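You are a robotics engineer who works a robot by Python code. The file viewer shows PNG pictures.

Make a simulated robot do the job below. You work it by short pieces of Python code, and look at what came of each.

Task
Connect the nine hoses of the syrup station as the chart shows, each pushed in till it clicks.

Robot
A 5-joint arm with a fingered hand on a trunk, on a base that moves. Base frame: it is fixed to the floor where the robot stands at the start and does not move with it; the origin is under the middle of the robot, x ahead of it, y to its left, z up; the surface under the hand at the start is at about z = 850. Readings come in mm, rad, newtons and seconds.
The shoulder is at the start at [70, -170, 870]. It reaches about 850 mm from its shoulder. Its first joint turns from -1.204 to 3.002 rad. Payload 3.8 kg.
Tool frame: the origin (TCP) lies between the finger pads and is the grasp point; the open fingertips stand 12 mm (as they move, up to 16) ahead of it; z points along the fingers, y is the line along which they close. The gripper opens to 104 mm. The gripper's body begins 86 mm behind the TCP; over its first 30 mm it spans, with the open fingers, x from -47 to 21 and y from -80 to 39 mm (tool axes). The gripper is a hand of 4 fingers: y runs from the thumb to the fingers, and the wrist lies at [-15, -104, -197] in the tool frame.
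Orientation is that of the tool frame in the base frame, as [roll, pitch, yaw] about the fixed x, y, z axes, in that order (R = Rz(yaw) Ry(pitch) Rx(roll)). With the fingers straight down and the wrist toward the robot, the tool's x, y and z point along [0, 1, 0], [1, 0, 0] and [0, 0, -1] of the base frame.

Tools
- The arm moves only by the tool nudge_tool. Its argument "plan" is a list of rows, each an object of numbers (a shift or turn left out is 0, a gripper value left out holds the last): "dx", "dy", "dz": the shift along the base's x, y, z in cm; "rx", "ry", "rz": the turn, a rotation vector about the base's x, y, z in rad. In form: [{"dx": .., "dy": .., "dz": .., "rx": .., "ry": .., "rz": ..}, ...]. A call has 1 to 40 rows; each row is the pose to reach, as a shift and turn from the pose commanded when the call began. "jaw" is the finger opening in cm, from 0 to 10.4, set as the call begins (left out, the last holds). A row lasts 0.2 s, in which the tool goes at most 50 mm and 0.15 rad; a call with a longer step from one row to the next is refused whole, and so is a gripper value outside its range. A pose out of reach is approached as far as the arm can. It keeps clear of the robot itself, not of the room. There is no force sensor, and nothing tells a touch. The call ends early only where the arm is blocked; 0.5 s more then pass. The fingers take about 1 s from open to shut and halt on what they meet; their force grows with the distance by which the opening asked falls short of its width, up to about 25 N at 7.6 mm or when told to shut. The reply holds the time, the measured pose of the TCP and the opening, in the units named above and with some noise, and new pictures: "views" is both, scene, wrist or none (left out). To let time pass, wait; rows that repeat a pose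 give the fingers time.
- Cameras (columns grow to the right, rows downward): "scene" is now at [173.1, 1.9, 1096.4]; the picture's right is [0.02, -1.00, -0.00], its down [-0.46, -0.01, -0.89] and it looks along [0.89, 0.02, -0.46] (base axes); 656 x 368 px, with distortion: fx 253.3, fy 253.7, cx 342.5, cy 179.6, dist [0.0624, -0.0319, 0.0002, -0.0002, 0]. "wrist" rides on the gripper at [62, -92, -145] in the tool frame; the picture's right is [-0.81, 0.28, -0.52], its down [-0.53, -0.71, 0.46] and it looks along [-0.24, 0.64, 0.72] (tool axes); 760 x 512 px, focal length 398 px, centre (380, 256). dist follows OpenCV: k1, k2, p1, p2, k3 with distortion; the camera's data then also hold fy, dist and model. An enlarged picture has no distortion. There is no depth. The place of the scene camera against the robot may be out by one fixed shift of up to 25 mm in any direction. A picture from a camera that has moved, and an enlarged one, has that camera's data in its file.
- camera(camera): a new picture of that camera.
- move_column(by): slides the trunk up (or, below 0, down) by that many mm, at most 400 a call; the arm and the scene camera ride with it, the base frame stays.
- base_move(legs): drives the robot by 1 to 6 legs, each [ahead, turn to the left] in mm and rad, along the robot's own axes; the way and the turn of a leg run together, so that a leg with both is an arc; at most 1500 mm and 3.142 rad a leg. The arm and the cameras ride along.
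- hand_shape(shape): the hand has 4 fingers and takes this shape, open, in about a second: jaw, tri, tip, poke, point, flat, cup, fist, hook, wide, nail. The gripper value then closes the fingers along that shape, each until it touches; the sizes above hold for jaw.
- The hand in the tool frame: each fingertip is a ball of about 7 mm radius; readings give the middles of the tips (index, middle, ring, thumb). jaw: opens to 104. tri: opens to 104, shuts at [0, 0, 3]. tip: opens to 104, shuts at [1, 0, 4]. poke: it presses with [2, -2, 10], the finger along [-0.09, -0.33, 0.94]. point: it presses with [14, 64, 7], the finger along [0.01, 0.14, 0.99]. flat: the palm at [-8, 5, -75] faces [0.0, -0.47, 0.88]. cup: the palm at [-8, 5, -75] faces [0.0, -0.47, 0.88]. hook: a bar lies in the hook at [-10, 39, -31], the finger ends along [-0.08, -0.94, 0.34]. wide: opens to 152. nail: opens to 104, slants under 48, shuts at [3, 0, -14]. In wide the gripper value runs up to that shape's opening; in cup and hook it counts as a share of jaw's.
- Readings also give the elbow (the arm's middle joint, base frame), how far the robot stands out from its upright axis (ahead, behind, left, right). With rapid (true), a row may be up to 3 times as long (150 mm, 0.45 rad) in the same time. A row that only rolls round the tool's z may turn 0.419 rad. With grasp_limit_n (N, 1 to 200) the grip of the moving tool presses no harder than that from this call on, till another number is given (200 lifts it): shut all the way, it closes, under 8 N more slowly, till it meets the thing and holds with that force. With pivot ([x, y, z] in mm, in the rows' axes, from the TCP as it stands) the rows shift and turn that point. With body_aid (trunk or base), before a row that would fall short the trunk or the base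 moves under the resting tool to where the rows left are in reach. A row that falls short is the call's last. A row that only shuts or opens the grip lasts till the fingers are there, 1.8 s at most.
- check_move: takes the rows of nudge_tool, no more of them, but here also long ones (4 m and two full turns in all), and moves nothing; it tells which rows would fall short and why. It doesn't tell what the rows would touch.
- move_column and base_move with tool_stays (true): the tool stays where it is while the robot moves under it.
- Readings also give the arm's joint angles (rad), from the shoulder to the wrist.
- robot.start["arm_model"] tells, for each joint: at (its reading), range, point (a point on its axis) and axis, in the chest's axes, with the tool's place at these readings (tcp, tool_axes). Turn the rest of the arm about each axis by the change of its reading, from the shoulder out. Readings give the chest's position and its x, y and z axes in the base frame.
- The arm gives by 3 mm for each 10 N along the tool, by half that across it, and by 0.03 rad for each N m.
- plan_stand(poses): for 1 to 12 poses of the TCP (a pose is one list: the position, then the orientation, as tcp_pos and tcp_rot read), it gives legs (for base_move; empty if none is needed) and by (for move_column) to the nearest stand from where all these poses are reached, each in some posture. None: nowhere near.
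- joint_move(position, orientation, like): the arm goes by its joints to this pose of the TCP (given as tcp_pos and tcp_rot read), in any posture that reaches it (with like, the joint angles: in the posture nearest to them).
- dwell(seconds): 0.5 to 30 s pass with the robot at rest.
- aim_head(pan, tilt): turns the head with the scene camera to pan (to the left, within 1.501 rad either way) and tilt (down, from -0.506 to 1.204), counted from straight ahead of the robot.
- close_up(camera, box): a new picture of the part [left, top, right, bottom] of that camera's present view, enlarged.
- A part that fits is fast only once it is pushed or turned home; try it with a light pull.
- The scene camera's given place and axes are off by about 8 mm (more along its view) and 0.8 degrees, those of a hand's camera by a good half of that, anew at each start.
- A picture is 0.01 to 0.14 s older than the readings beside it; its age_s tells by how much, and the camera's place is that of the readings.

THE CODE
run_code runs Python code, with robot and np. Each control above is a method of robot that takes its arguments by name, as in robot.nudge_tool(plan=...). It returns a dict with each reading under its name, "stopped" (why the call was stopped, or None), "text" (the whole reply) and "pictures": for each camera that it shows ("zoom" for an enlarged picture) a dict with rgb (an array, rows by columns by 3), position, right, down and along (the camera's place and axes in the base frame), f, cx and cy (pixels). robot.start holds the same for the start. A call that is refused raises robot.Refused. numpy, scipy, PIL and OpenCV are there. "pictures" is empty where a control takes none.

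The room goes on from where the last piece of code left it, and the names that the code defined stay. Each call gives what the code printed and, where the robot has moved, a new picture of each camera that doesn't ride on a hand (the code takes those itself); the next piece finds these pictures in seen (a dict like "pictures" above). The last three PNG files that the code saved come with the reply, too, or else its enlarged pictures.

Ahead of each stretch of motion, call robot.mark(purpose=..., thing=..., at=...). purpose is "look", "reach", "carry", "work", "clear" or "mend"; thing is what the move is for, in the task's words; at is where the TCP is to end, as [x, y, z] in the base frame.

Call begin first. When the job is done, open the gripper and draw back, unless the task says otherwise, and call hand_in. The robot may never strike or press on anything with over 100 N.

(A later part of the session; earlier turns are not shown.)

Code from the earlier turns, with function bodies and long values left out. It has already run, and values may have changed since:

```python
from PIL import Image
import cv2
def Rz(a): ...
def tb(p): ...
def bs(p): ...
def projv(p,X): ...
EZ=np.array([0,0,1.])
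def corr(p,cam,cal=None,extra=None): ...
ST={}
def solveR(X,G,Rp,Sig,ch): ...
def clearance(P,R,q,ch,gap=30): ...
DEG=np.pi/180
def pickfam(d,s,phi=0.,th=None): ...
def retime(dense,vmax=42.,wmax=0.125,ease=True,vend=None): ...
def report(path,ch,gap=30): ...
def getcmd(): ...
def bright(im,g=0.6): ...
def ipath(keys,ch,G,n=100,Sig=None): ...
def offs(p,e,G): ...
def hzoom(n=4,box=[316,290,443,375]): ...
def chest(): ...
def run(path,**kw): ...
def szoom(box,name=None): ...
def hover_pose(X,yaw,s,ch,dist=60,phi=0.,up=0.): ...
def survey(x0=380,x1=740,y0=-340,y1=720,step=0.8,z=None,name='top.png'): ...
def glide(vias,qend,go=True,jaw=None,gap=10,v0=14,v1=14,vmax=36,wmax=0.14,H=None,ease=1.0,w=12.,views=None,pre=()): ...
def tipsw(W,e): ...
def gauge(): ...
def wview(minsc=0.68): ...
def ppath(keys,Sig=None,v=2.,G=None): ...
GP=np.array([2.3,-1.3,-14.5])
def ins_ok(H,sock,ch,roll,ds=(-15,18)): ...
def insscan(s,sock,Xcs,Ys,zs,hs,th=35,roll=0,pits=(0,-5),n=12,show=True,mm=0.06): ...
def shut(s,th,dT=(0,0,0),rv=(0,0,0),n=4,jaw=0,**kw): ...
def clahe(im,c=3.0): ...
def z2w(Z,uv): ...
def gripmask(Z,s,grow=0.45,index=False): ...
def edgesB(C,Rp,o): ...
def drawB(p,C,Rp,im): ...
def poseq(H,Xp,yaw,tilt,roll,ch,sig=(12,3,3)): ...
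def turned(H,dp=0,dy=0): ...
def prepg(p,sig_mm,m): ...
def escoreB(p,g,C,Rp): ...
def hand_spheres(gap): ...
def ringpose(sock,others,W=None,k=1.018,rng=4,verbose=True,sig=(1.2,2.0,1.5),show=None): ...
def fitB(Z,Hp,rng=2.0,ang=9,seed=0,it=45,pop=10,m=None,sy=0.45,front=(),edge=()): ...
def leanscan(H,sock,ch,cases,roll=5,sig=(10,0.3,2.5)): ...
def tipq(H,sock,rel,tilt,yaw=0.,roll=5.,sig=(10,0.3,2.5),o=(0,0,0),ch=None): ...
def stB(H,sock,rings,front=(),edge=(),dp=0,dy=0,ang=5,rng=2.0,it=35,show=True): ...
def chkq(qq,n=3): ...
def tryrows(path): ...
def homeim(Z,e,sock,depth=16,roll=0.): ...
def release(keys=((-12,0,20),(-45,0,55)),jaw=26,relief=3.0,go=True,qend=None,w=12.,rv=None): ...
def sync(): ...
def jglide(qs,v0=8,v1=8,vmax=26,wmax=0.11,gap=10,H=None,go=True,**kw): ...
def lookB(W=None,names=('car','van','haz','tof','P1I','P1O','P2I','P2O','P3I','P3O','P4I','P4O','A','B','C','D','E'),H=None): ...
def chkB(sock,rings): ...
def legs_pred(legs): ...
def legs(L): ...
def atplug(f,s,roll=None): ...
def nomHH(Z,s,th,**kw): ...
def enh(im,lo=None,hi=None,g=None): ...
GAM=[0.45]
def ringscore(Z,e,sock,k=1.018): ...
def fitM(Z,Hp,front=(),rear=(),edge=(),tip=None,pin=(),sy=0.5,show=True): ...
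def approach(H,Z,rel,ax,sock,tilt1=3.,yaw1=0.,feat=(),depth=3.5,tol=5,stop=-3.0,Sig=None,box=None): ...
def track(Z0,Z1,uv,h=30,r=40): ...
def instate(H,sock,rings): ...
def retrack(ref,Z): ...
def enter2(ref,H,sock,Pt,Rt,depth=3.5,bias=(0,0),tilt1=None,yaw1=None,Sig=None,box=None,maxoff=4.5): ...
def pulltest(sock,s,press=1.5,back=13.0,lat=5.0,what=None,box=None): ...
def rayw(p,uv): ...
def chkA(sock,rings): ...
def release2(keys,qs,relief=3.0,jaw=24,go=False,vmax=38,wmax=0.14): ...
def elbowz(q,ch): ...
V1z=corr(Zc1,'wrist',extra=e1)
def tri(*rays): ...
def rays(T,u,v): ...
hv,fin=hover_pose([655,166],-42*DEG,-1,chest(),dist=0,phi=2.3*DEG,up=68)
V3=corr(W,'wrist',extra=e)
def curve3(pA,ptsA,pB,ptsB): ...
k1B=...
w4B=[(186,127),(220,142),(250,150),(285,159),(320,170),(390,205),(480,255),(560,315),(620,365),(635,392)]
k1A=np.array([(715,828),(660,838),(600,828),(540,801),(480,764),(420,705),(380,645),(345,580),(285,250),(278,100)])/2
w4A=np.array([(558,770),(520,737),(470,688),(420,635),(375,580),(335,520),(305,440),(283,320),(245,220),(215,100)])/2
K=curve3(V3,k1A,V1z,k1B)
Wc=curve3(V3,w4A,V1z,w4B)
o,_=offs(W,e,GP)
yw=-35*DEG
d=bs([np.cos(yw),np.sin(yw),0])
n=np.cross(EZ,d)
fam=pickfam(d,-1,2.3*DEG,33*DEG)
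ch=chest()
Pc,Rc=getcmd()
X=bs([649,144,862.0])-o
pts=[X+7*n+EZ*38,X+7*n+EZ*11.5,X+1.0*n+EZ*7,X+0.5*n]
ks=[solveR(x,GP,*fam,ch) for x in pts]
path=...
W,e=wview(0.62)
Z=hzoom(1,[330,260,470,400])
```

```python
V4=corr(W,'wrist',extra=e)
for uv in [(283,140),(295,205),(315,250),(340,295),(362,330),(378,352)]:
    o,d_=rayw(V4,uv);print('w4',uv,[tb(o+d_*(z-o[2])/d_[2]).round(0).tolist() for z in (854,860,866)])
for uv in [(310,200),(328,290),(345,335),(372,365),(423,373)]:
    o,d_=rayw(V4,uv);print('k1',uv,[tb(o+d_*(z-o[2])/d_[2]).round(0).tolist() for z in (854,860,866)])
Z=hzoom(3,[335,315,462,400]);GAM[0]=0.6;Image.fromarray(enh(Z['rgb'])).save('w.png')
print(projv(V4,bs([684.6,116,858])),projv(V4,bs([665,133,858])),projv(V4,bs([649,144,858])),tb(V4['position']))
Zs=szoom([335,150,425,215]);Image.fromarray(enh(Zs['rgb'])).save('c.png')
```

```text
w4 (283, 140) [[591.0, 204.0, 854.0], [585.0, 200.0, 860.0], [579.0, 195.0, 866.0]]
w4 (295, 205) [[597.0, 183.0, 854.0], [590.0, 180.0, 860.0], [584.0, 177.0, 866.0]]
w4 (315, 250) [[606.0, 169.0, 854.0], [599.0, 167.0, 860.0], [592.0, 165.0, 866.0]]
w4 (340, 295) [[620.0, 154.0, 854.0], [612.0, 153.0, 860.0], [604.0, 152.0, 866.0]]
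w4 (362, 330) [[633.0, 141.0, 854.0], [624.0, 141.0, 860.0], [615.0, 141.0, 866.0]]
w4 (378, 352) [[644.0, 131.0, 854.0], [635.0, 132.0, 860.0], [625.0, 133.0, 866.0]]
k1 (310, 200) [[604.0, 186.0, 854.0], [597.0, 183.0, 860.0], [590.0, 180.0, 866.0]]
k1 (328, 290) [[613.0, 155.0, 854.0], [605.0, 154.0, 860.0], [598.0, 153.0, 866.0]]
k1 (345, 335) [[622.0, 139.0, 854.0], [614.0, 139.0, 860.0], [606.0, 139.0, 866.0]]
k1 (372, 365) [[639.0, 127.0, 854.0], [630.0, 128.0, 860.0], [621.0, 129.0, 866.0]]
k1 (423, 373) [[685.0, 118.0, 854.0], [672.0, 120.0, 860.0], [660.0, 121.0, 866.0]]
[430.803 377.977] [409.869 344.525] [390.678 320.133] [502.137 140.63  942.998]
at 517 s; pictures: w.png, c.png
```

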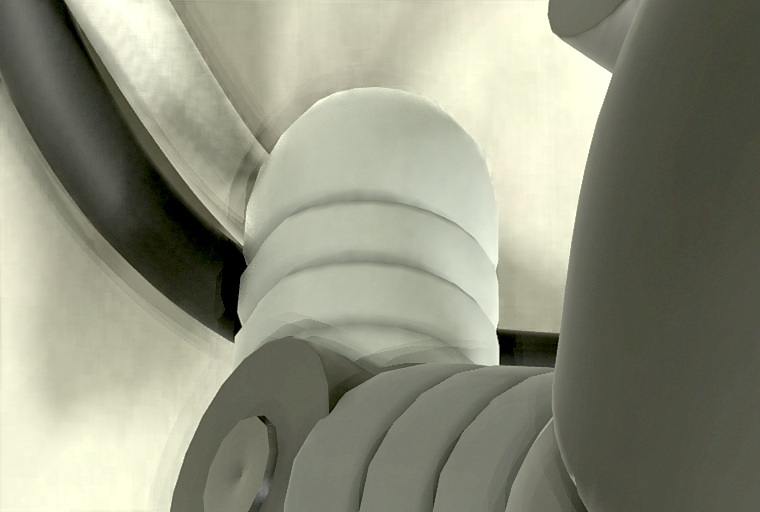

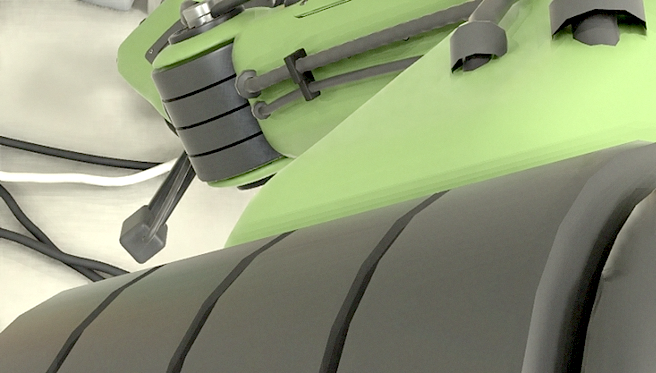

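```python
yw=-56*DEG;d=bs([np.cos(yw),np.sin(yw),0]);fam=pickfam(d,-1,2.3*DEG,30*DEG);ch=chest()
k=solveR(bs([580,208,915]),GP,*fam,ch);print((k['u']*[3,1,1.5]).round(1),k['q'].round(2))
robot.mark(purpose='mend',thing='white hose of PUMP 4, to draw its plug out from under the plug at A',at=[float(v) for v in k['P']])
glide([(650,148,885),(635,165,912)],k['q'],v0=9,v1=10,vmax=26,jaw=22)
W,e=wview(0.62);V5=corr(W,'wrist',extra=e);print(tipsw(W,e),tb(V5['position']))
Image.fromarray(bright(W['rgb'])).resize((1520,1024),Image.BICUBIC).save('w.png');T=survey()
```

```text
[-6.4  0.9 -0.1] [-0.37  0.94  1.64 -1.45  1.05]
rows 7 min clear (27.8, 'thDist', 'table') min margin 0.43
t 519.6 tcp [587.1 200.2 905.2] err [-0.4 -0.2  0.3] [-4. -3. -0.] gap 22.5 trunk+0 stopped: None
   push -1 N, side lean 0.1
W164  tof:0.79(0.6,0.0) P4O:0.75(0.8,-0.4) C:0.72(-1.2,0.2)
W164 rings 3 extra [ 2.4 -0.3  0.6  1.3 -0.9  0.1] cost 4.8
[array([597.354, 216.61 , 914.618]), array([566.464, 196.503, 914.444])] [433.866 258.698 976.365]
survey rings 4 [ 0.  -1.7 -1.8  1.1 -0.3 -0.1] pixel->table: X=740-0.8*v, Y=720-0.8*u
at 520 s; pictures: scene, w.png, top.png
```

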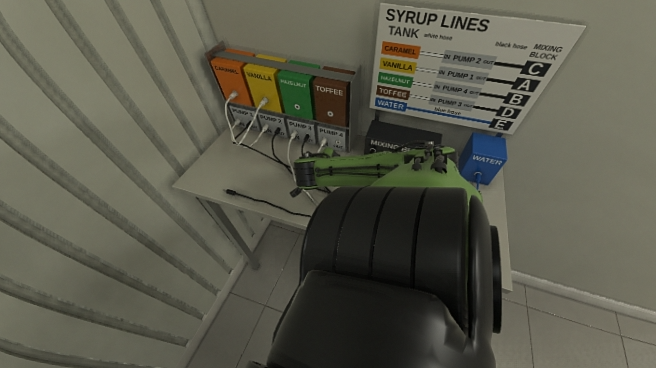

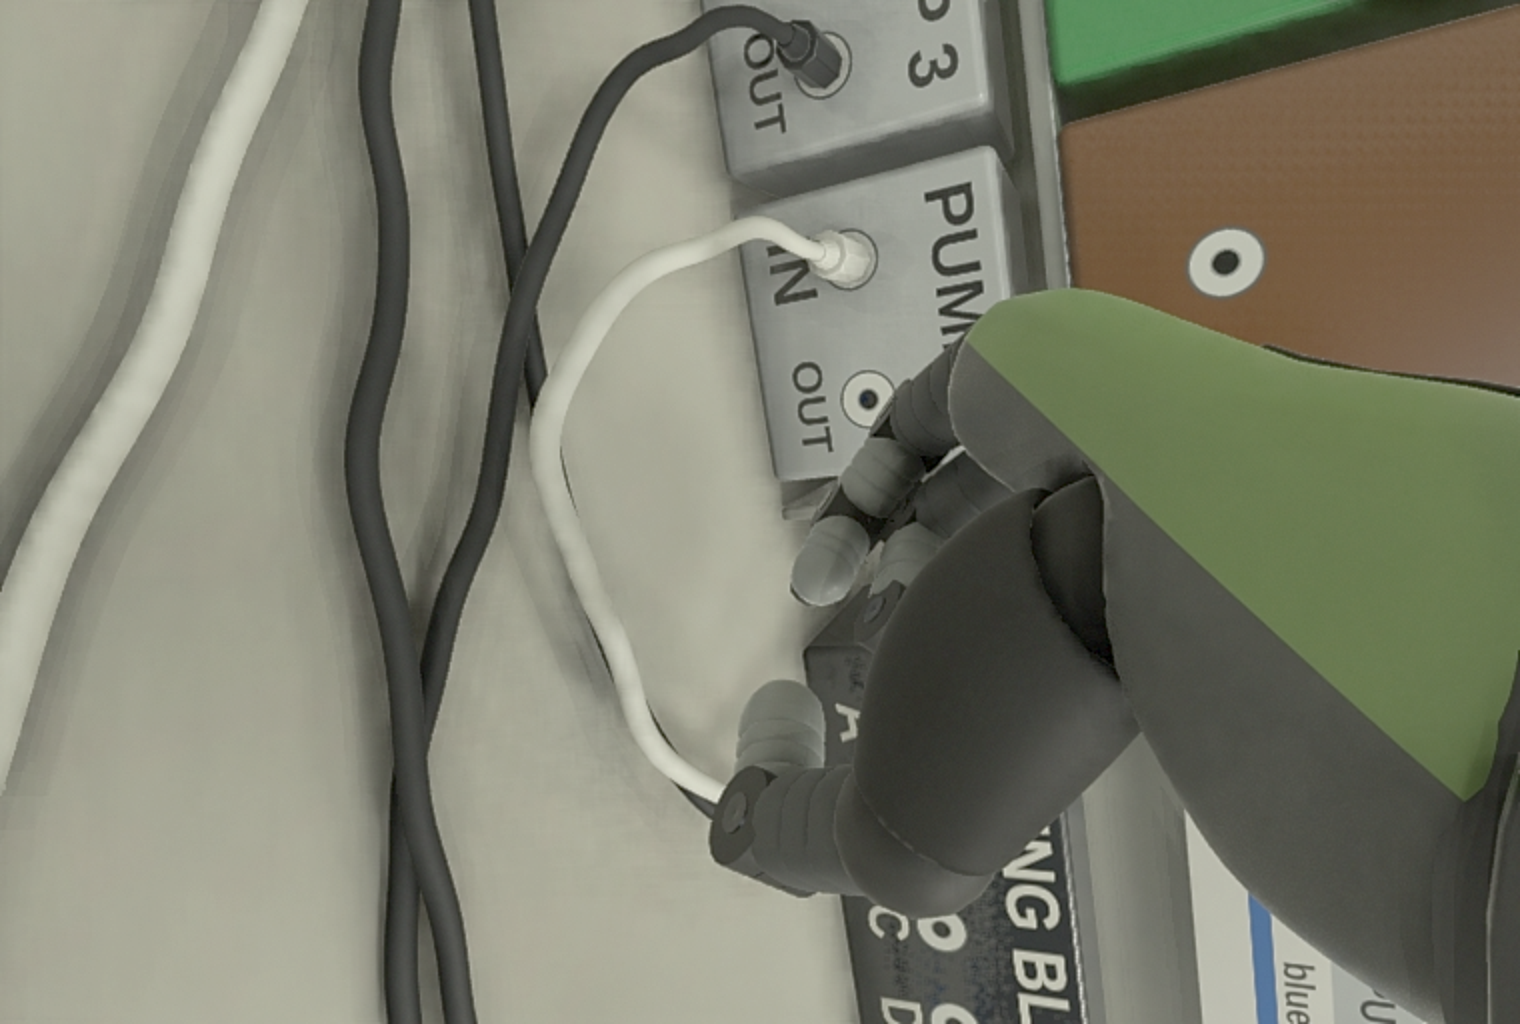

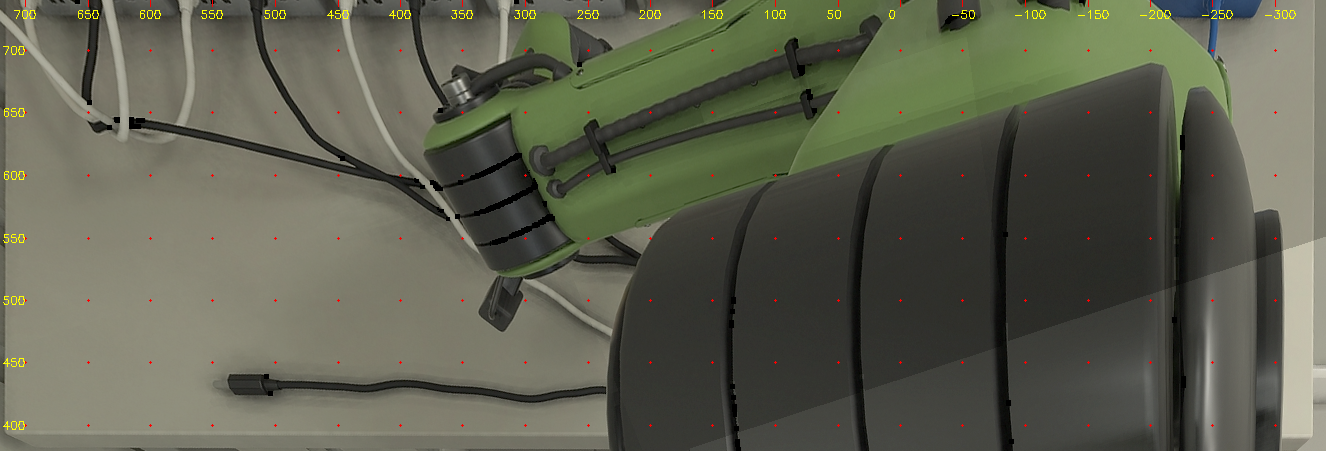

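```python
W,e,_=ringpose(None,['tof','P4O']);V5=corr(W,'wrist',extra=e)
im=cv2.resize(bright(W['rgb']),(1520,1024),interpolation=cv2.INTER_CUBIC)
for (X,_),c in [(a,(255,0,0)) for a in Wc]+[(a,(0,0,255)) for a in K]:
    uv=projv(V5,bs(X))*2+0.5;cv2.circle(im,tuple(int(v) for v in uv),4,c,-1)
Image.fromarray(im[150:950,350:1050]).save('w.png')
w5=np.array([(600,315),(560,380),(545,440),(555,500),(578,570),(610,640),(630,700),(655,748),(700,785)])/2
for a in curve3(V5,w5,V4,[(262,0),(272,60),(283,140),(295,205),(315,250),(340,295),(362,330),(378,352)]):print('with V4',a)
for a in curve3(V5,w5,V3,np.array([(558,770),(520,737),(470,688),(420,635),(375,580),(335,520),(305,440),(283,320),(245,220),(215,100),(190,0)])/2):print('with V3',a)
```

```text
ring offset [0.09 0.19 0.13] {'tof': 0.26, 'P4O': 0.27}
with V4 (array([-122.4,  181.5, 1333.9]), np.float64(0.5))
with V4 (array([ 6092. ,   601.8, -3177.2]), np.float64(1.2))
with V4 (array([969.5, 246.2, 556. ]), np.float64(0.0))
with V4 (array([768.7, 219.5, 711.7]), np.float64(0.1))
with V4 (array([687.8, 200. , 779.7]), np.float64(0.0))
with V4 (array([656.1, 181.4, 811.8]), np.float64(0.0))
with V4 (array([621.4, 174.5, 840.2]), np.float64(0.0))
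with V4 (array([610.4, 165.1, 853.4]), np.float64(0.0))
with V4 (array([627.5, 144.4, 855.1]), np.float64(0.0))
with V3 (array([566.9, 269.9, 877. ]), np.float64(13.8))
with V3 (array([564.7, 264.1, 872.5]), np.float64(6.3))
with V3 (array([556.8, 255.6, 877.3]), np.float64(1.3))
with V3 (array([561.4, 244. , 874.7]), np.float64(0.0))
with V3 (array([586.8, 223.4, 857.4]), np.float64(0.0))
with V3 (array([698.5, 166.6, 780.6]), np.float64(0.0))
with V3 (array([586.5, 191.5, 867.4]), np.float64(1.9))
with V3 (array([567. , 190.4, 886.7]), np.float64(3.0))
with V3 (array([553.2, 189.7, 903.2]), np.float64(1.9))
at 520 s; pictures: w.png
```

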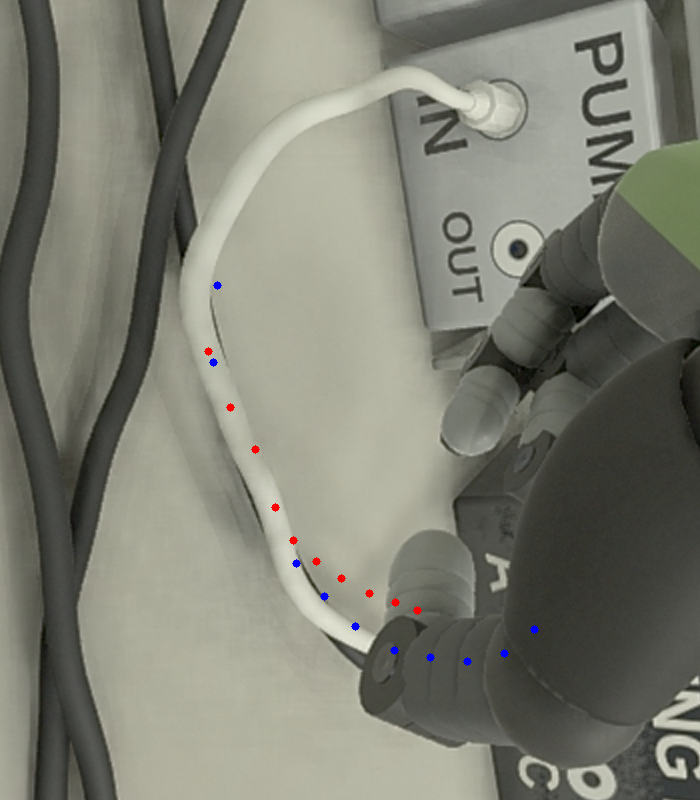

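```python
Z5=hzoom(2,[250,210,380,400]);V5z=corr(Z5,'wrist',extra=e)
o,_=offs(W,e,GP);yw=-62*DEG;d=bs([np.cos(yw),np.sin(yw),0]);fam=pickfam(d,-1,2.3*DEG,32*DEG);ch=chest()
k=solveR(bs([577,212,880])-o,GP,*fam,ch);print((k['u']*[3,1,1.5]).round(1),k['q'].round(2))
glide([],k['q'],v0=9,v1=8,vmax=14,jaw=26)
W6,e6,_=ringpose(None,['tof','P4O']);V6=corr(W6,'wrist',extra=e6);print(tipsw(W6,e6),tb(V6['position']))
Image.fromarray(bright(W6['rgb'])).resize((1520,1024),Image.BICUBIC).save('w.png')
```

```text
[ 0.9 -0.1 -0. ] [-0.28  0.85  1.5  -1.39  1.09]
rows 4 min clear (26.1, 'thDist', 'table') min margin 0.58
t 521.1 tcp [582.6 206.5 868.5] err [-1.   0.4 -0.7] [-3.  1. -2.] gap 25.9 trunk+0 stopped: None
   push 1 N, side lean -0.1
ring offset [2.26 1.23 1.34] {'tof': 0.29}
[array([593.636, 223.427, 878.726]), array([557.037, 204.532, 880.313])] [437.724 276.344 954.204]
at 521 s; pictures: scene, w.png
```

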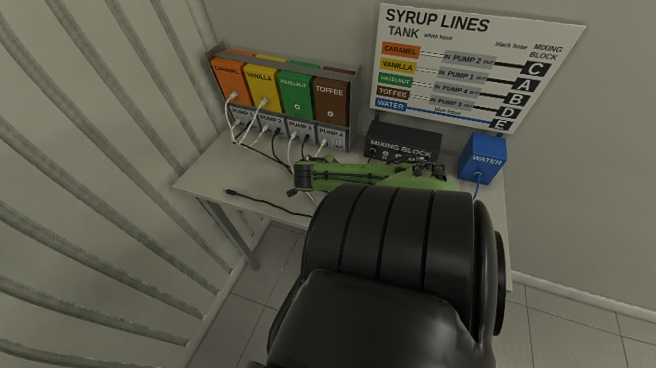

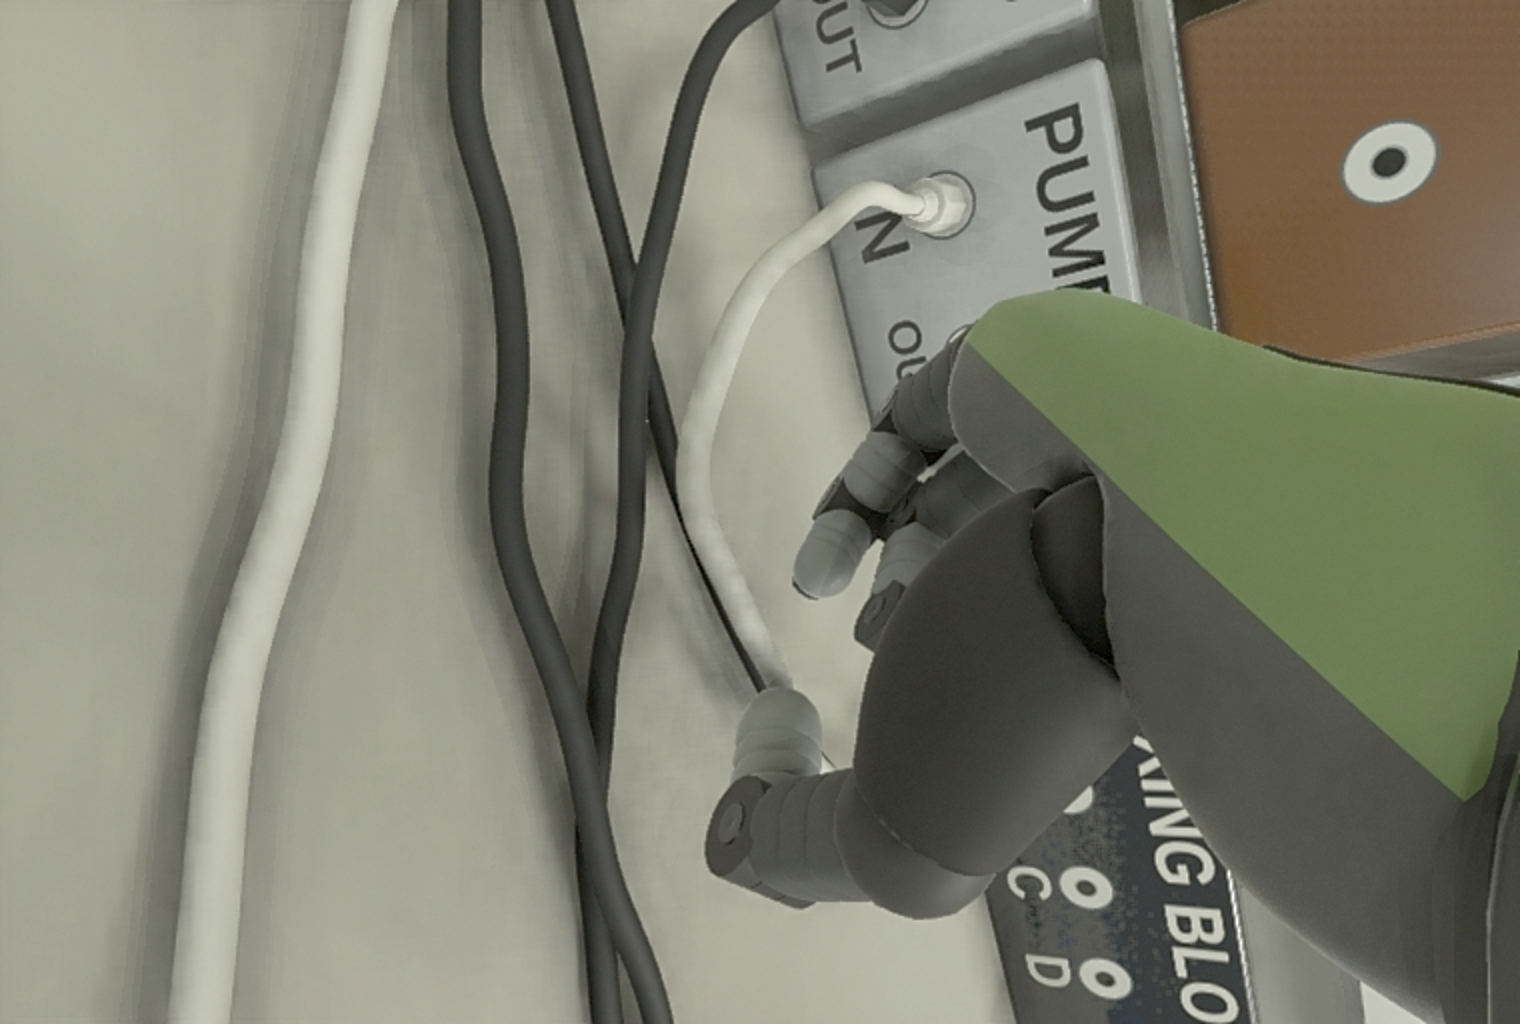

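```python
W6,e6=wview(0.62);V6=corr(W6,'wrist',extra=e6);print(tipsw(W6,e6))
w6=np.array([(760,280),(722,350),(697,430),(693,490),(705,545),(735,600),(760,645),(778,682)])/2
w5=np.array([(660,265),(600,315),(560,380),(545,440),(555,500),(578,570),(610,640),(630,700),(655,748),(700,785)])/2
for a in curve3(V6,w6,V5,w5):print(a)
Z=hzoom(2,[330,230,420,360]);Image.fromarray(np.hstack([cv2.resize(enh(Z['rgb']),(532,768)),cv2.resize(enh(Z5['rgb']),(525,768))])).save('w.png');print(Z['rgb'].shape,Z['f'])
for uv in w6[3:]:
    o_,d_=rayw(V6,uv);print([tb(o_+d_*(z-o_[2])/d_[2]).round(0).tolist() for z in (860,866,872)])
```

```text
W166  tof:0.79(1.6,0.8) C:0.81(0.8,1.2) D:0.80(0.6,1.2)
W166 rings 3 extra [ 2.5  0.5 -1.   0.7 -1.2 -0.4] cost 1.0
[array([596.612, 223.59 , 879.419]), array([559.997, 204.726, 880.992])]
(array([587.6, 286.1, 888.2]), np.float64(0.1))
(array([564.7, 275.3, 888.3]), np.float64(0.0))
(array([554. , 264. , 885.5]), np.float64(0.0))
(array([551.5, 254.6, 882.9]), np.float64(0.0))
(array([556.9, 243.2, 878.5]), np.float64(0.0))
(array([545.8, 236.5, 888.4]), np.float64(0.0))
(array([543.5, 229.2, 892. ]), np.float64(0.0))
(array([551.6, 218.3, 888.4]), np.float64(0.0))
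(512, 760, 3) 1565.8
[[587.0, 248.0, 860.0], [577.0, 249.0, 866.0], [568.0, 251.0, 872.0]]
[[585.0, 235.0, 860.0], [576.0, 238.0, 866.0], [567.0, 240.0, 872.0]]
[[590.0, 219.0, 860.0], [581.0, 223.0, 866.0], [572.0, 227.0, 872.0]]
[[595.0, 205.0, 860.0], [586.0, 210.0, 866.0], [576.0, 214.0, 872.0]]
[[599.0, 194.0, 860.0], [589.0, 199.0, 866.0], [579.0, 204.0, 872.0]]
at 521 s; pictures: w.png
```

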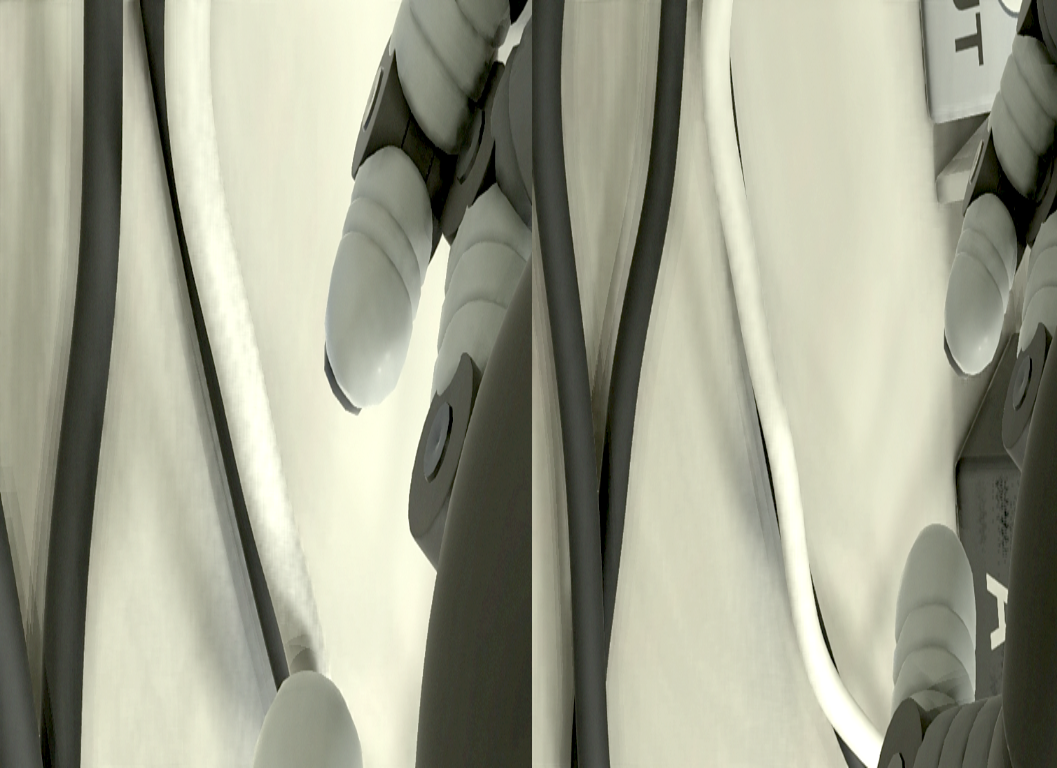

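```python
Za=hzoom(4,[320,265,447,350]);pa=corr(Za,'wrist',extra=e6)
Zb=hzoom(4,[60,400,187,485]);pb=corr(Zb,'wrist',extra=e6)
Image.fromarray(np.hstack([enh(Za['rgb'],g=1.5),enh(Zb['rgb'],g=1.0)])).save('w.png')
from scipy.ndimage import gaussian_filter
for Zx,rows_ in ((Za,(100,200,280,360)),(Zb,(100,250,400))):
    g=gaussian_filter(Zx['rgb'].astype(float).mean(2),1.5)
    for v in rows_:
        dd=np.diff(g[v]);idx=[i for i in range(2,len(dd)-2) if abs(dd[i])>=abs(dd[i-2:i+3]).max() and abs(dd[i])>1.2];print(v,[(i,round(dd[i],1)) for i in idx if i<520])
print(pa['f'],pa['cx'],pa['cy'],pb['f'],pb['cx'],pb['cy'])
```

```text
100 [(127, np.float64(-1.7)), (141, np.float64(-4.3)), (155, np.float64(-2.9)), (161, np.float64(1.5)), (165, np.float64(-5.1)), (186, np.float64(14.2)), (192, np.float64(1.6)), (201, np.float64(2.9)), (224, np.float64(2.0)), (258, np.float64(-1.3)), (277, np.float64(-2.3)), (290, np.float64(-2.1)), (461, np.float64(-8.4))]
200 [(176, np.float64(-2.2)), (184, np.float64(-2.8)), (198, np.float64(-2.4)), (209, np.float64(-2.8)), (235, np.float64(13.3)), (249, np.float64(2.3)), (254, np.float64(1.8)), (258, np.float64(1.3)), (269, np.float64(1.6)), (272, np.float64(1.6)), (285, np.float64(1.7)), (326, np.float64(-2.6)), (330, np.float64(-2.4)), (335, np.float64(-2.5)), (490, np.float64(-11.0)), (514, np.float64(10.6))]
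280 [(202, np.float64(-1.4)), (208, np.float64(-1.6)), (220, np.float64(-2.6)), (235, np.float64(-2.6)), (245, np.float64(-5.0)), (273, np.float64(13.0)), (280, np.float64(2.4)), (285, np.float64(2.0)), (289, np.float64(2.0)), (296, np.float64(2.0)), (300, np.float64(1.9)), (315, np.float64(1.6)), (357, np.float64(-2.0)), (367, np.float64(-2.3))]
360 [(243, np.float64(-1.9)), (259, np.float64(-1.5)), (274, np.float64(-1.5)), (284, np.float64(-6.7)), (316, np.float64(11.4)), (327, np.float64(3.1)), (348, np.float64(1.2)), (398, np.float64(-1.9)), (413, np.float64(3.8))]
100 [(173, np.float64(-1.8)), (182, np.float64(-2.8)), (197, np.float64(8.8)), (207, np.float64(2.2)), (212, np.float64(1.8)), (255, np.float64(1.2)), (374, np.float64(-8.1)), (391, np.float64(1.9)), (398, np.float64(1.3))]
250 [(160, np.float64(-1.8)), (166, np.float64(-2.6)), (184, np.float64(8.3)), (199, np.float64(1.7)), (208, np.float64(1.4)), (240, np.float64(1.2)), (352, np.float64(-1.3)), (363, np.float64(-8.7)), (380, np.float64(1.6))]
400 [(145, np.float64(-2.0)), (150, np.float64(-1.9)), (154, np.float64(-2.0)), (169, np.float64(4.5)), (174, np.float64(1.9)), (179, np.float64(1.4)), (183, np.float64(1.7)), (192, np.float64(1.3)), (352, np.float64(-7.4)), (369, np.float64(1.3))]
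2379.1 359.1 -52.2 2379.1 1915.0 -860.1
at 521 s; pictures: w.png
```

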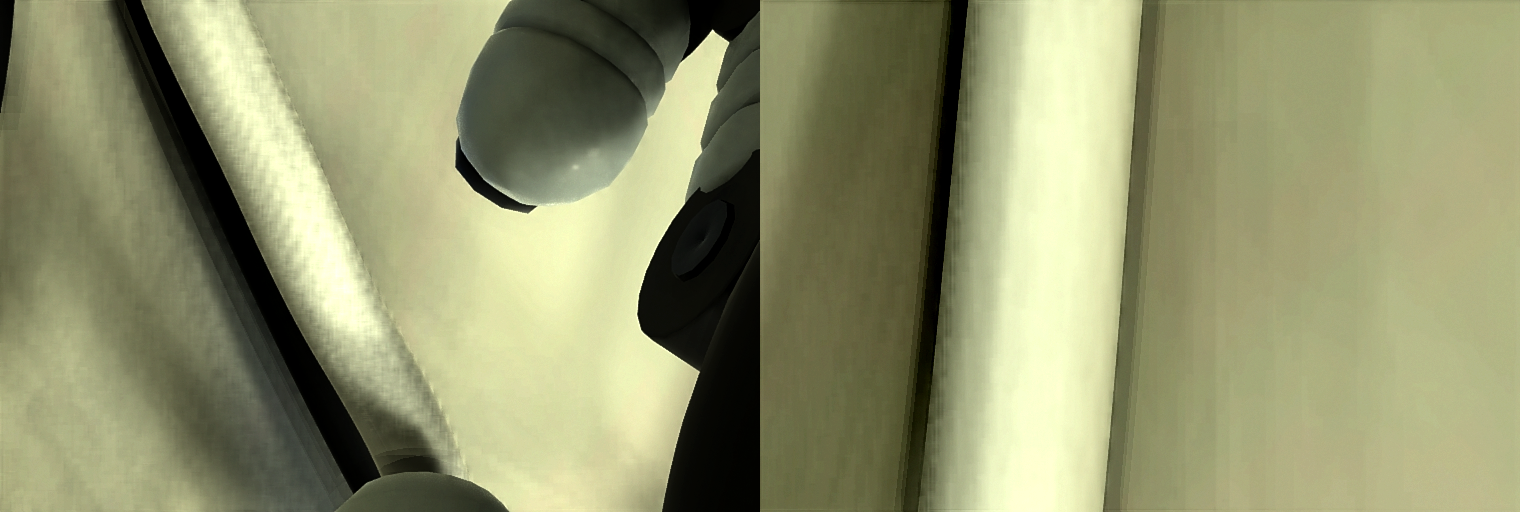

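```python
def plane(p,a,b):
    n=np.cross(rayw(p,a)[1],rayw(p,b)[1]);return n/np.linalg.norm(n)
def axisfrom(p,L,R,D):
    n1,n2=plane(p,*L),plane(p,*R);al=np.arccos(abs(n1@n2))/2;ax=np.cross(n1,n2);ax/=np.linalg.norm(ax);return al
al=axisfrom(pb,((197,100),(169,400)),((374,100),(352,400)),6);o_,d_=rayw(pb,(273,250));X=o_+d_*(853.5-o_[2])/d_[2]
o2,d2=rayw(pb,(286,100));X2=o2+d2*(853.5-o2[2])/d2[2];ax=(X2-X)/np.linalg.norm(X2-X);dist=np.linalg.norm(np.cross(X-o_,ax))
w=np.arccos(rayw(pb,(184,250))[1]@rayw(pb,(363,257))[1]);print('table hose',tb(X).round(0),'D',2*dist*np.sin(al),2*np.linalg.norm(X-o_)*np.sin(w/2))
for v,l,r in ((100,186,285),(200,235,335),(280,273,372),(360,316,415)):
    wd=(r-l)*np.cos(np.arctan(0.49));o_,d_=rayw(pa,((l+r)/2,v));ca=d_@pa['along']
    print(v,[tb(o_+d_*(pa['f']*D/wd)/ca).round(0).tolist() for D in (5.8,6.0,6.4)])
```

```text
table hose [479. 234. 854.] D 5.580958024899357 5.766295804004049
100 [[567.0, 236.0, 874.0], [572.0, 235.0, 871.0], [580.0, 232.0, 865.0]]
200 [[565.0, 230.0, 876.0], [570.0, 228.0, 874.0], [578.0, 225.0, 868.0]]
280 [[566.0, 224.0, 877.0], [570.0, 222.0, 874.0], [579.0, 218.0, 869.0]]
360 [[565.0, 218.0, 879.0], [570.0, 216.0, 876.0], [578.0, 212.0, 871.0]]
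at 521 s; pictures: none, as the robot has not moved
```

```python
o,_=offs(W6,e6,GP);Pc,Rc=getcmd();dT=np.array([570.5,215.5,874.0])-tb(Pc+Rc@GP+o);print(dT)
SgB=np.array([np.cross(EZ,d)*3*DEG,d*1.0*DEG,EZ*1.5*DEG]).T
run(ppath([(dT*[1,1,0.3],(0,0,-3),5),(dT,(0,0,-4),4)],Sig=SgB))
Za=hzoom(2,[320,265,447,350])
shut(-1,0,n=3,jaw=3)
Zb=hzoom(2,[320,265,447,350]);Image.fromarray(np.hstack([enh(Za['rgb']),enh(Zb['rgb'])])).save('w.png')
```

```text
[-6.952  1.996 -6.45 ]
rows 4 u [ 0.48 -0.2  -0.01] q [-0.24  0.82  1.48 -1.43  1.12] (19.8, 'thDist', 'table')
t 522.4 tcp [576.6 208.2 862.7] err [0.7 0.3 0.2] [ 0. -2.  0.] gap 25.9 trunk+0 stopped: None
   push 1 N, side lean 0.1
u [-0.  0.  0.]
t 524.5 tcp [576.3 208.3 863. ] err [0.4 0.4 0.5] [ 1. -3.  1.] gap 1.4 trunk+0 stopped: None
   push 0 N, side lean 0.0
tips [[4.6, 6.3, -14.5], [4.1, -9.6, -14.4]] gap 1.4
at 524 s; pictures: scene, w.png
```

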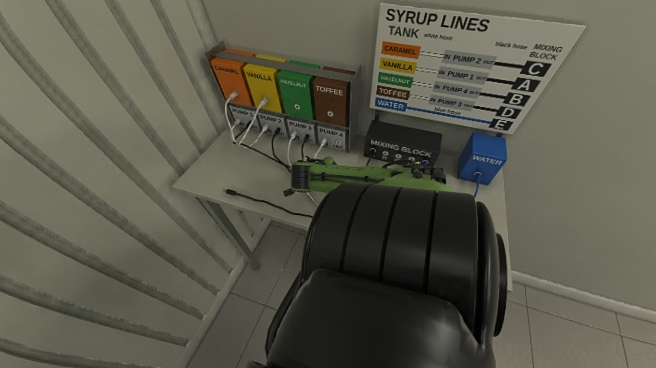

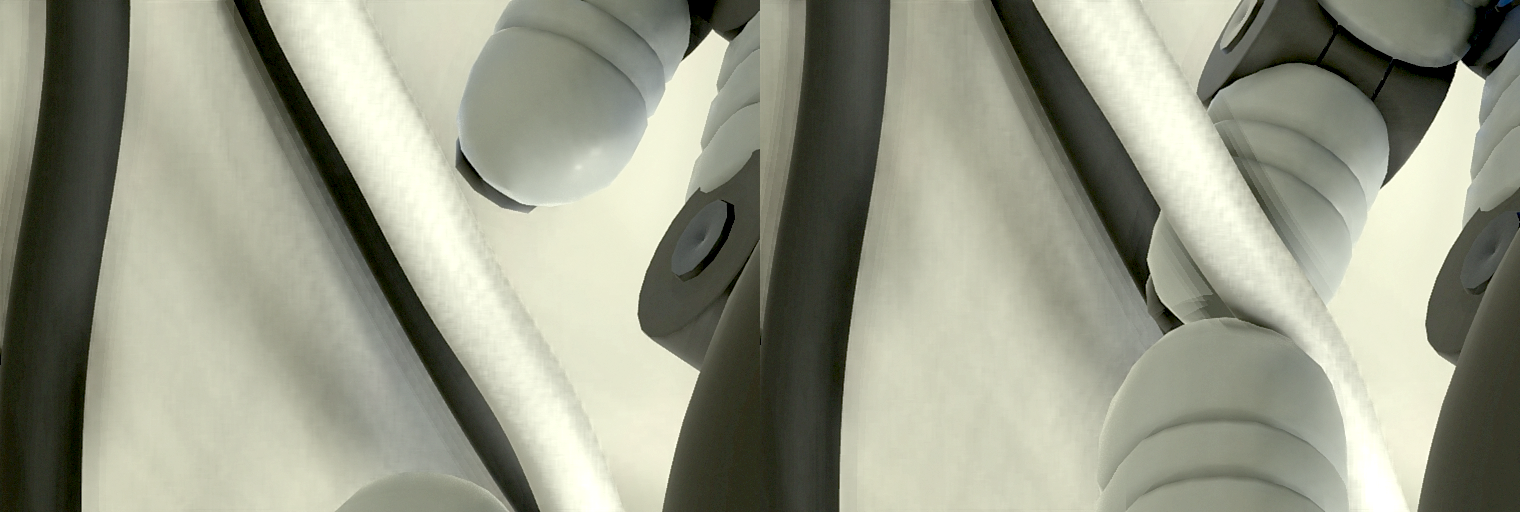

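```python
ch=chest();yw=-62*DEG;d=bs([np.cos(yw),np.sin(yw),0]);fam=pickfam(d,-1,2.3*DEG,32*DEG)
SgL=np.array([np.cross(EZ,d)*10*DEG,d*8*DEG,EZ*6*DEG]).T
pts=[(583,262,884),(591,286,905),(588,275,950),(580,255,985)]
ks=[solveR(bs(x),GP,fam[0],SgL,ch) for x in pts]
for k in ks:print((k['u']*[10,8,6]).round(0),k['q'].round(2),clearance(k['P'],k['R'],k['q'],ch,3))
p1=glide(pts[:-1],ks[-1]['q'],go=False,v0=8,v1=8,vmax=16,gap=3)
robot.mark(purpose='mend',thing='white hose of PUMP 4, to draw its plug out from under the plug at A',at=[float(v) for v in ks[-1]['P']])
run(p1);gauge()
W,e=wview(0.62);V7=corr(W,'wrist',extra=e)
Image.fromarray(bright(W['rgb'])).resize((1520,1024),Image.BICUBIC).save('w.png')
Zs=szoom([290,120,440,204]);Image.fromarray(enh(Zs['rgb'])).save('c.png')
```

```text
[ 3. -2.  0.] [-0.09  0.8   1.37 -1.37  0.95] (30.6, 'thDist', 'table')
[ 3. -2.  0.] [-0.01  0.81  1.34 -1.4   0.89] (51.5, 'thDist', 'table')
[-1.  1. -0.] [-0.06  0.88  1.51 -1.56  0.91] (80.6, 'idxDIP', 'bootP4I')
[-6.  3. -1.] [-0.15  0.95  1.66 -1.71  0.94] (115.4, 'idxDIP', 'bootP4I')
rows 12 min clear (21.8, 'thDist', 'table') min margin 0.30
   [572. 220. 874.] [-0.23  0.82  1.47 -1.42  1.11]  [0.91 0.41 0.03]
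   [579. 249. 880.] [-0.16  0.81  1.42 -1.37  1.08]  [0.9  0.42 0.04]
   [587. 276. 892.] [-0.09  0.82  1.39 -1.34  1.04]  [0.9  0.44 0.06]
   [590. 284. 919.] [-0.08  0.85  1.44 -1.4   1.01]  [0.89 0.46 0.08]
   [588. 276. 948.] [-0.1   0.89  1.53 -1.52  0.98]  [0.88 0.47 0.09]
   [583. 262. 975.] [-0.13  0.93  1.63 -1.65  0.95]  [0.88 0.47 0.1 ]
   [580. 255. 985.] [-0.15  0.95  1.66 -1.71  0.94]  [0.88 0.47 0.1 ]
t 528.0 tcp [586.7 246.7 975.2] err [-0.4  0.1 -0. ] [-0. -3. -1.] gap 0.0 trunk+0 stopped: None
   push -1 N, side lean 0.1
tips [[4.5, 6.0, -13.0], [1.6, -11.4, -14.4]] gap 0.0
W167  haz:0.74(2.0,-0.6) P4O:0.80(2.6,-0.2) B:0.80(2.6,-0.2) C:0.80(2.4,-0.2)
W167 rings 4 extra [ 0.3 -0.7 -0.5 -0.8 -1.9  0.4] cost 2.5
at 528 s; pictures: scene, w.png, c.png
```

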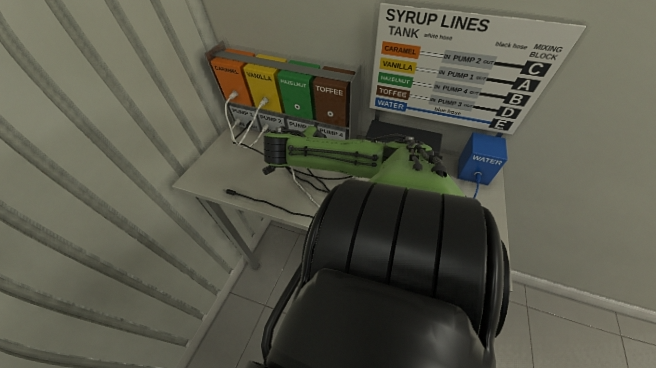

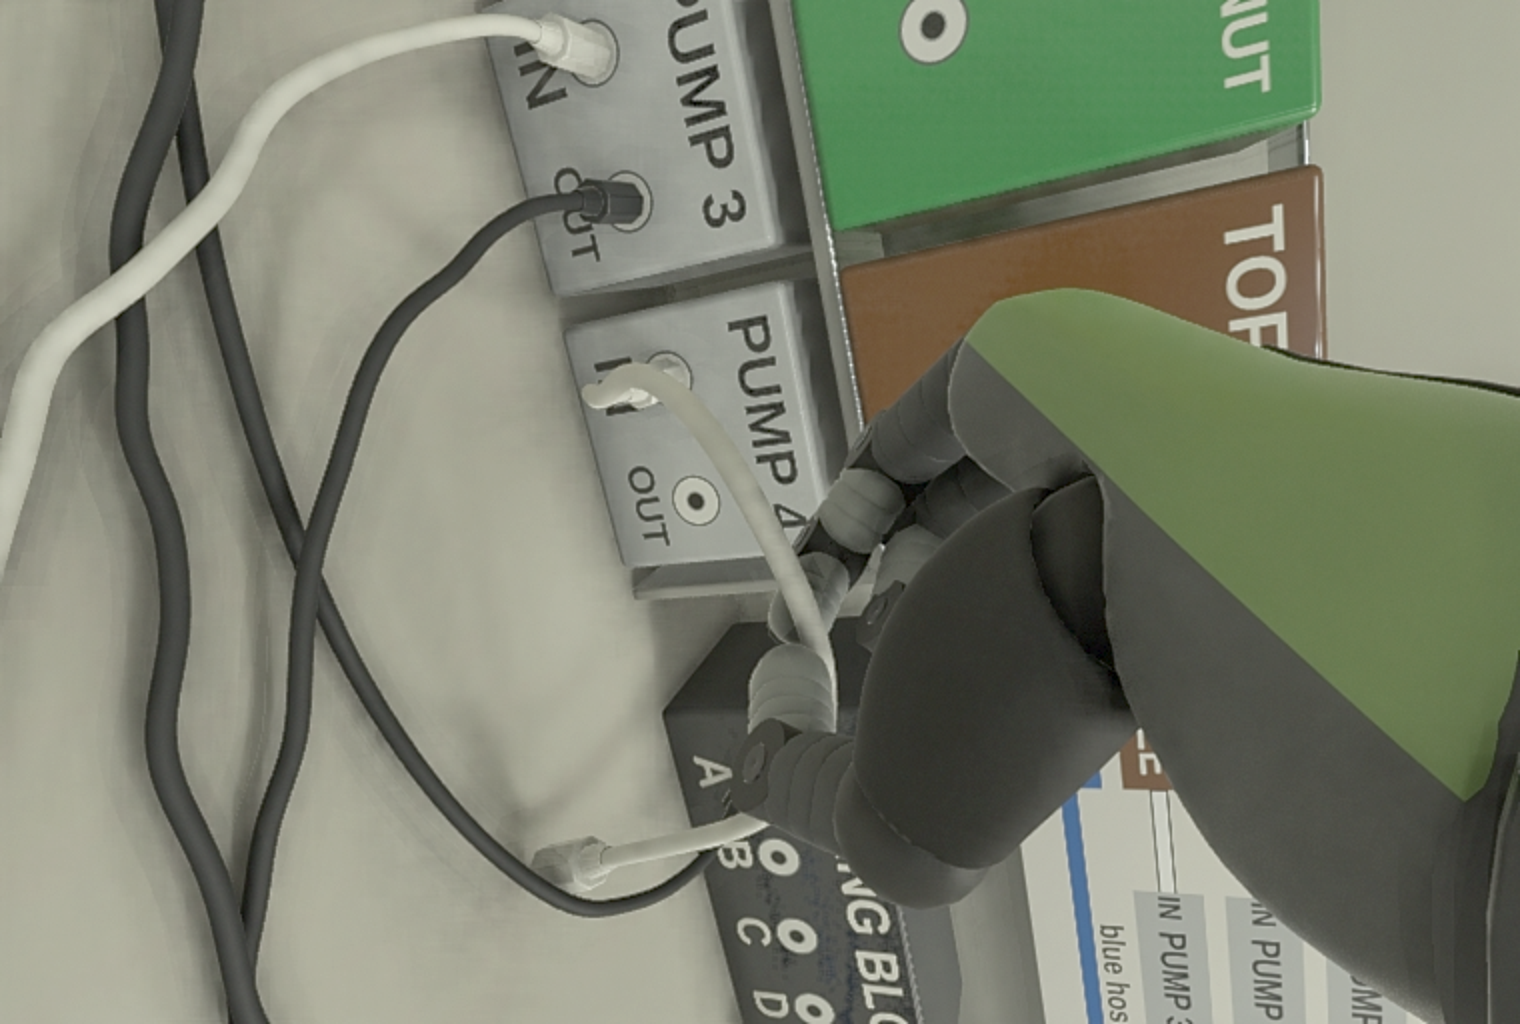

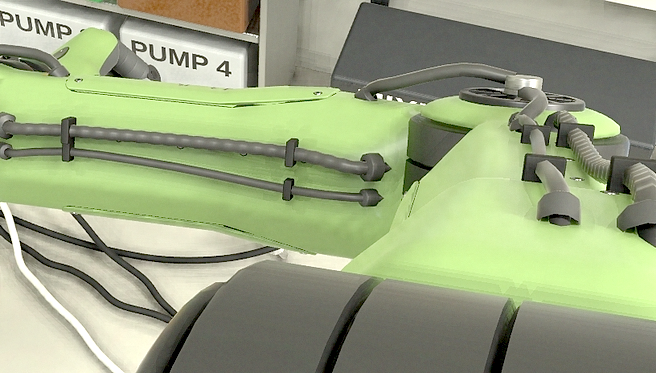

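```python
Z=hzoom(2,[235,385,362,470]);pz=corr(Z,'wrist',extra=e);Image.fromarray(enh(Z['rgb'])).save('w.png')
for uv in [(286,431),(303,428),(340,421),(375,413)]:
    o_,d_=rayw(V7,uv);print(uv,[tb(o_+d_*(z-o_[2])/d_[2]).round(0).tolist() for z in (860,875,890,910,930,950)])
print(tb(V7['position']),pz['f'],tipsw(W,e))
```

```text
(286, 431) [[637.0, 143.0, 860.0], [621.0, 158.0, 875.0], [604.0, 173.0, 890.0], [582.0, 193.0, 910.0], [560.0, 213.0, 930.0], [538.0, 233.0, 950.0]]
(303, 428) [[656.0, 130.0, 860.0], [638.0, 146.0, 875.0], [620.0, 162.0, 890.0], [595.0, 184.0, 910.0], [571.0, 205.0, 930.0], [547.0, 227.0, 950.0]]
(340, 421) [[707.0, 95.0, 860.0], [685.0, 114.0, 875.0], [663.0, 133.0, 890.0], [633.0, 158.0, 910.0], [603.0, 184.0, 930.0], [573.0, 209.0, 950.0]]
(375, 413) [[777.0, 50.0, 860.0], [749.0, 72.0, 875.0], [721.0, 95.0, 890.0], [683.0, 125.0, 910.0], [646.0, 156.0, 930.0], [608.0, 186.0, 950.0]]
[ 437.364  323.219 1040.536] 2379.1 [array([586.637, 258.344, 984.043]), array([571.739, 248.866, 985.216])]
at 528 s; pictures: w.png
```

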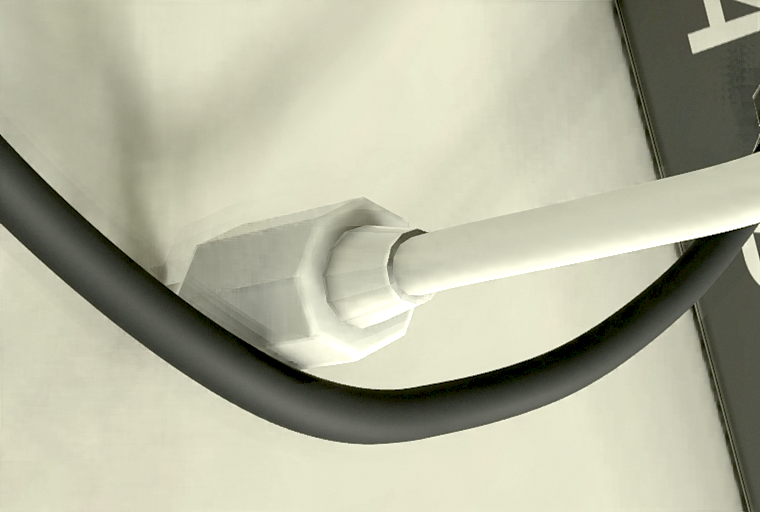

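```python
ch=chest();Pc,Rc=getcmd()
pts=[(580,254,1012),(574,246,1022),(562,219,1000)]
ks=[solveR(bs(x),GP,Rz(a*DEG)@Rc,SgL,ch) for x,a in zip(pts,(0,-3,-8))]
for k in ks:print((k['u']*[10,8,6]).round(0),k['q'].round(2),tb(k['R'][:,1]).round(2),np.linalg.norm(tb(k['X'])-[690,301,896]).round())
p1=glide(pts[:-1],ks[-1]['q'],go=False,v0=7,v1=6,vmax=12,gap=3)
run(p1);gauge()
W,e=wview(0.62);V7=corr(W,'wrist',extra=e)
Image.fromarray(bright(W['rgb'])).resize((1520,1024),Image.BICUBIC).save('w.png')
```

```text
[-2.  1. -0.] [-0.14  0.99  1.72 -1.79  0.92] [0.88 0.46 0.12] 167.0
[-3.  2. -0.] [-0.13  0.99  1.75 -1.87  0.94] [0.9  0.42 0.12] 180.0
[-3.  1. -0.] [-0.2   0.96  1.76 -1.91  1.04] [0.93 0.34 0.13] 184.0
rows 8 min clear (118.2, 'idxPIP', 'rack') min margin 0.09
   [580. 255. 989.] [-0.14  0.95  1.67 -1.72  0.94]  [0.88 0.46 0.1 ]
   [ 580.  254. 1011.] [-0.14  0.98  1.71 -1.79  0.96]  [0.89 0.43 0.14]
   [ 571.  240. 1021.] [-0.16  1.    1.77 -1.89  0.99]  [0.91 0.39 0.15]
   [ 564.  224. 1008.] [-0.19  0.98  1.77 -1.92  1.03]  [0.93 0.35 0.14]
   [ 562.  219. 1000.] [-0.2   0.96  1.76 -1.91  1.04]  [0.93 0.34 0.13]
t 530.4 tcp [567.8 209.6 989.4] err [-0.4  0.2 -1.4] [-5. -3. -0.] gap 0.7 trunk+0 stopped: None
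   push -1 N, side lean 0.2
tips [[3.7, 6.9, -11.9], [1.6, -11.4, -14.4]] gap 0.7
W168  tof:0.81(2.0,-0.4) B:0.81(2.2,-0.4) D:0.82(2.6,-1.0)
W168 rings 3 extra [-1.7 -1.  -0.9 -0.6 -1.5  0. ] cost 2.3
at 532 s; pictures: scene, w.png
```

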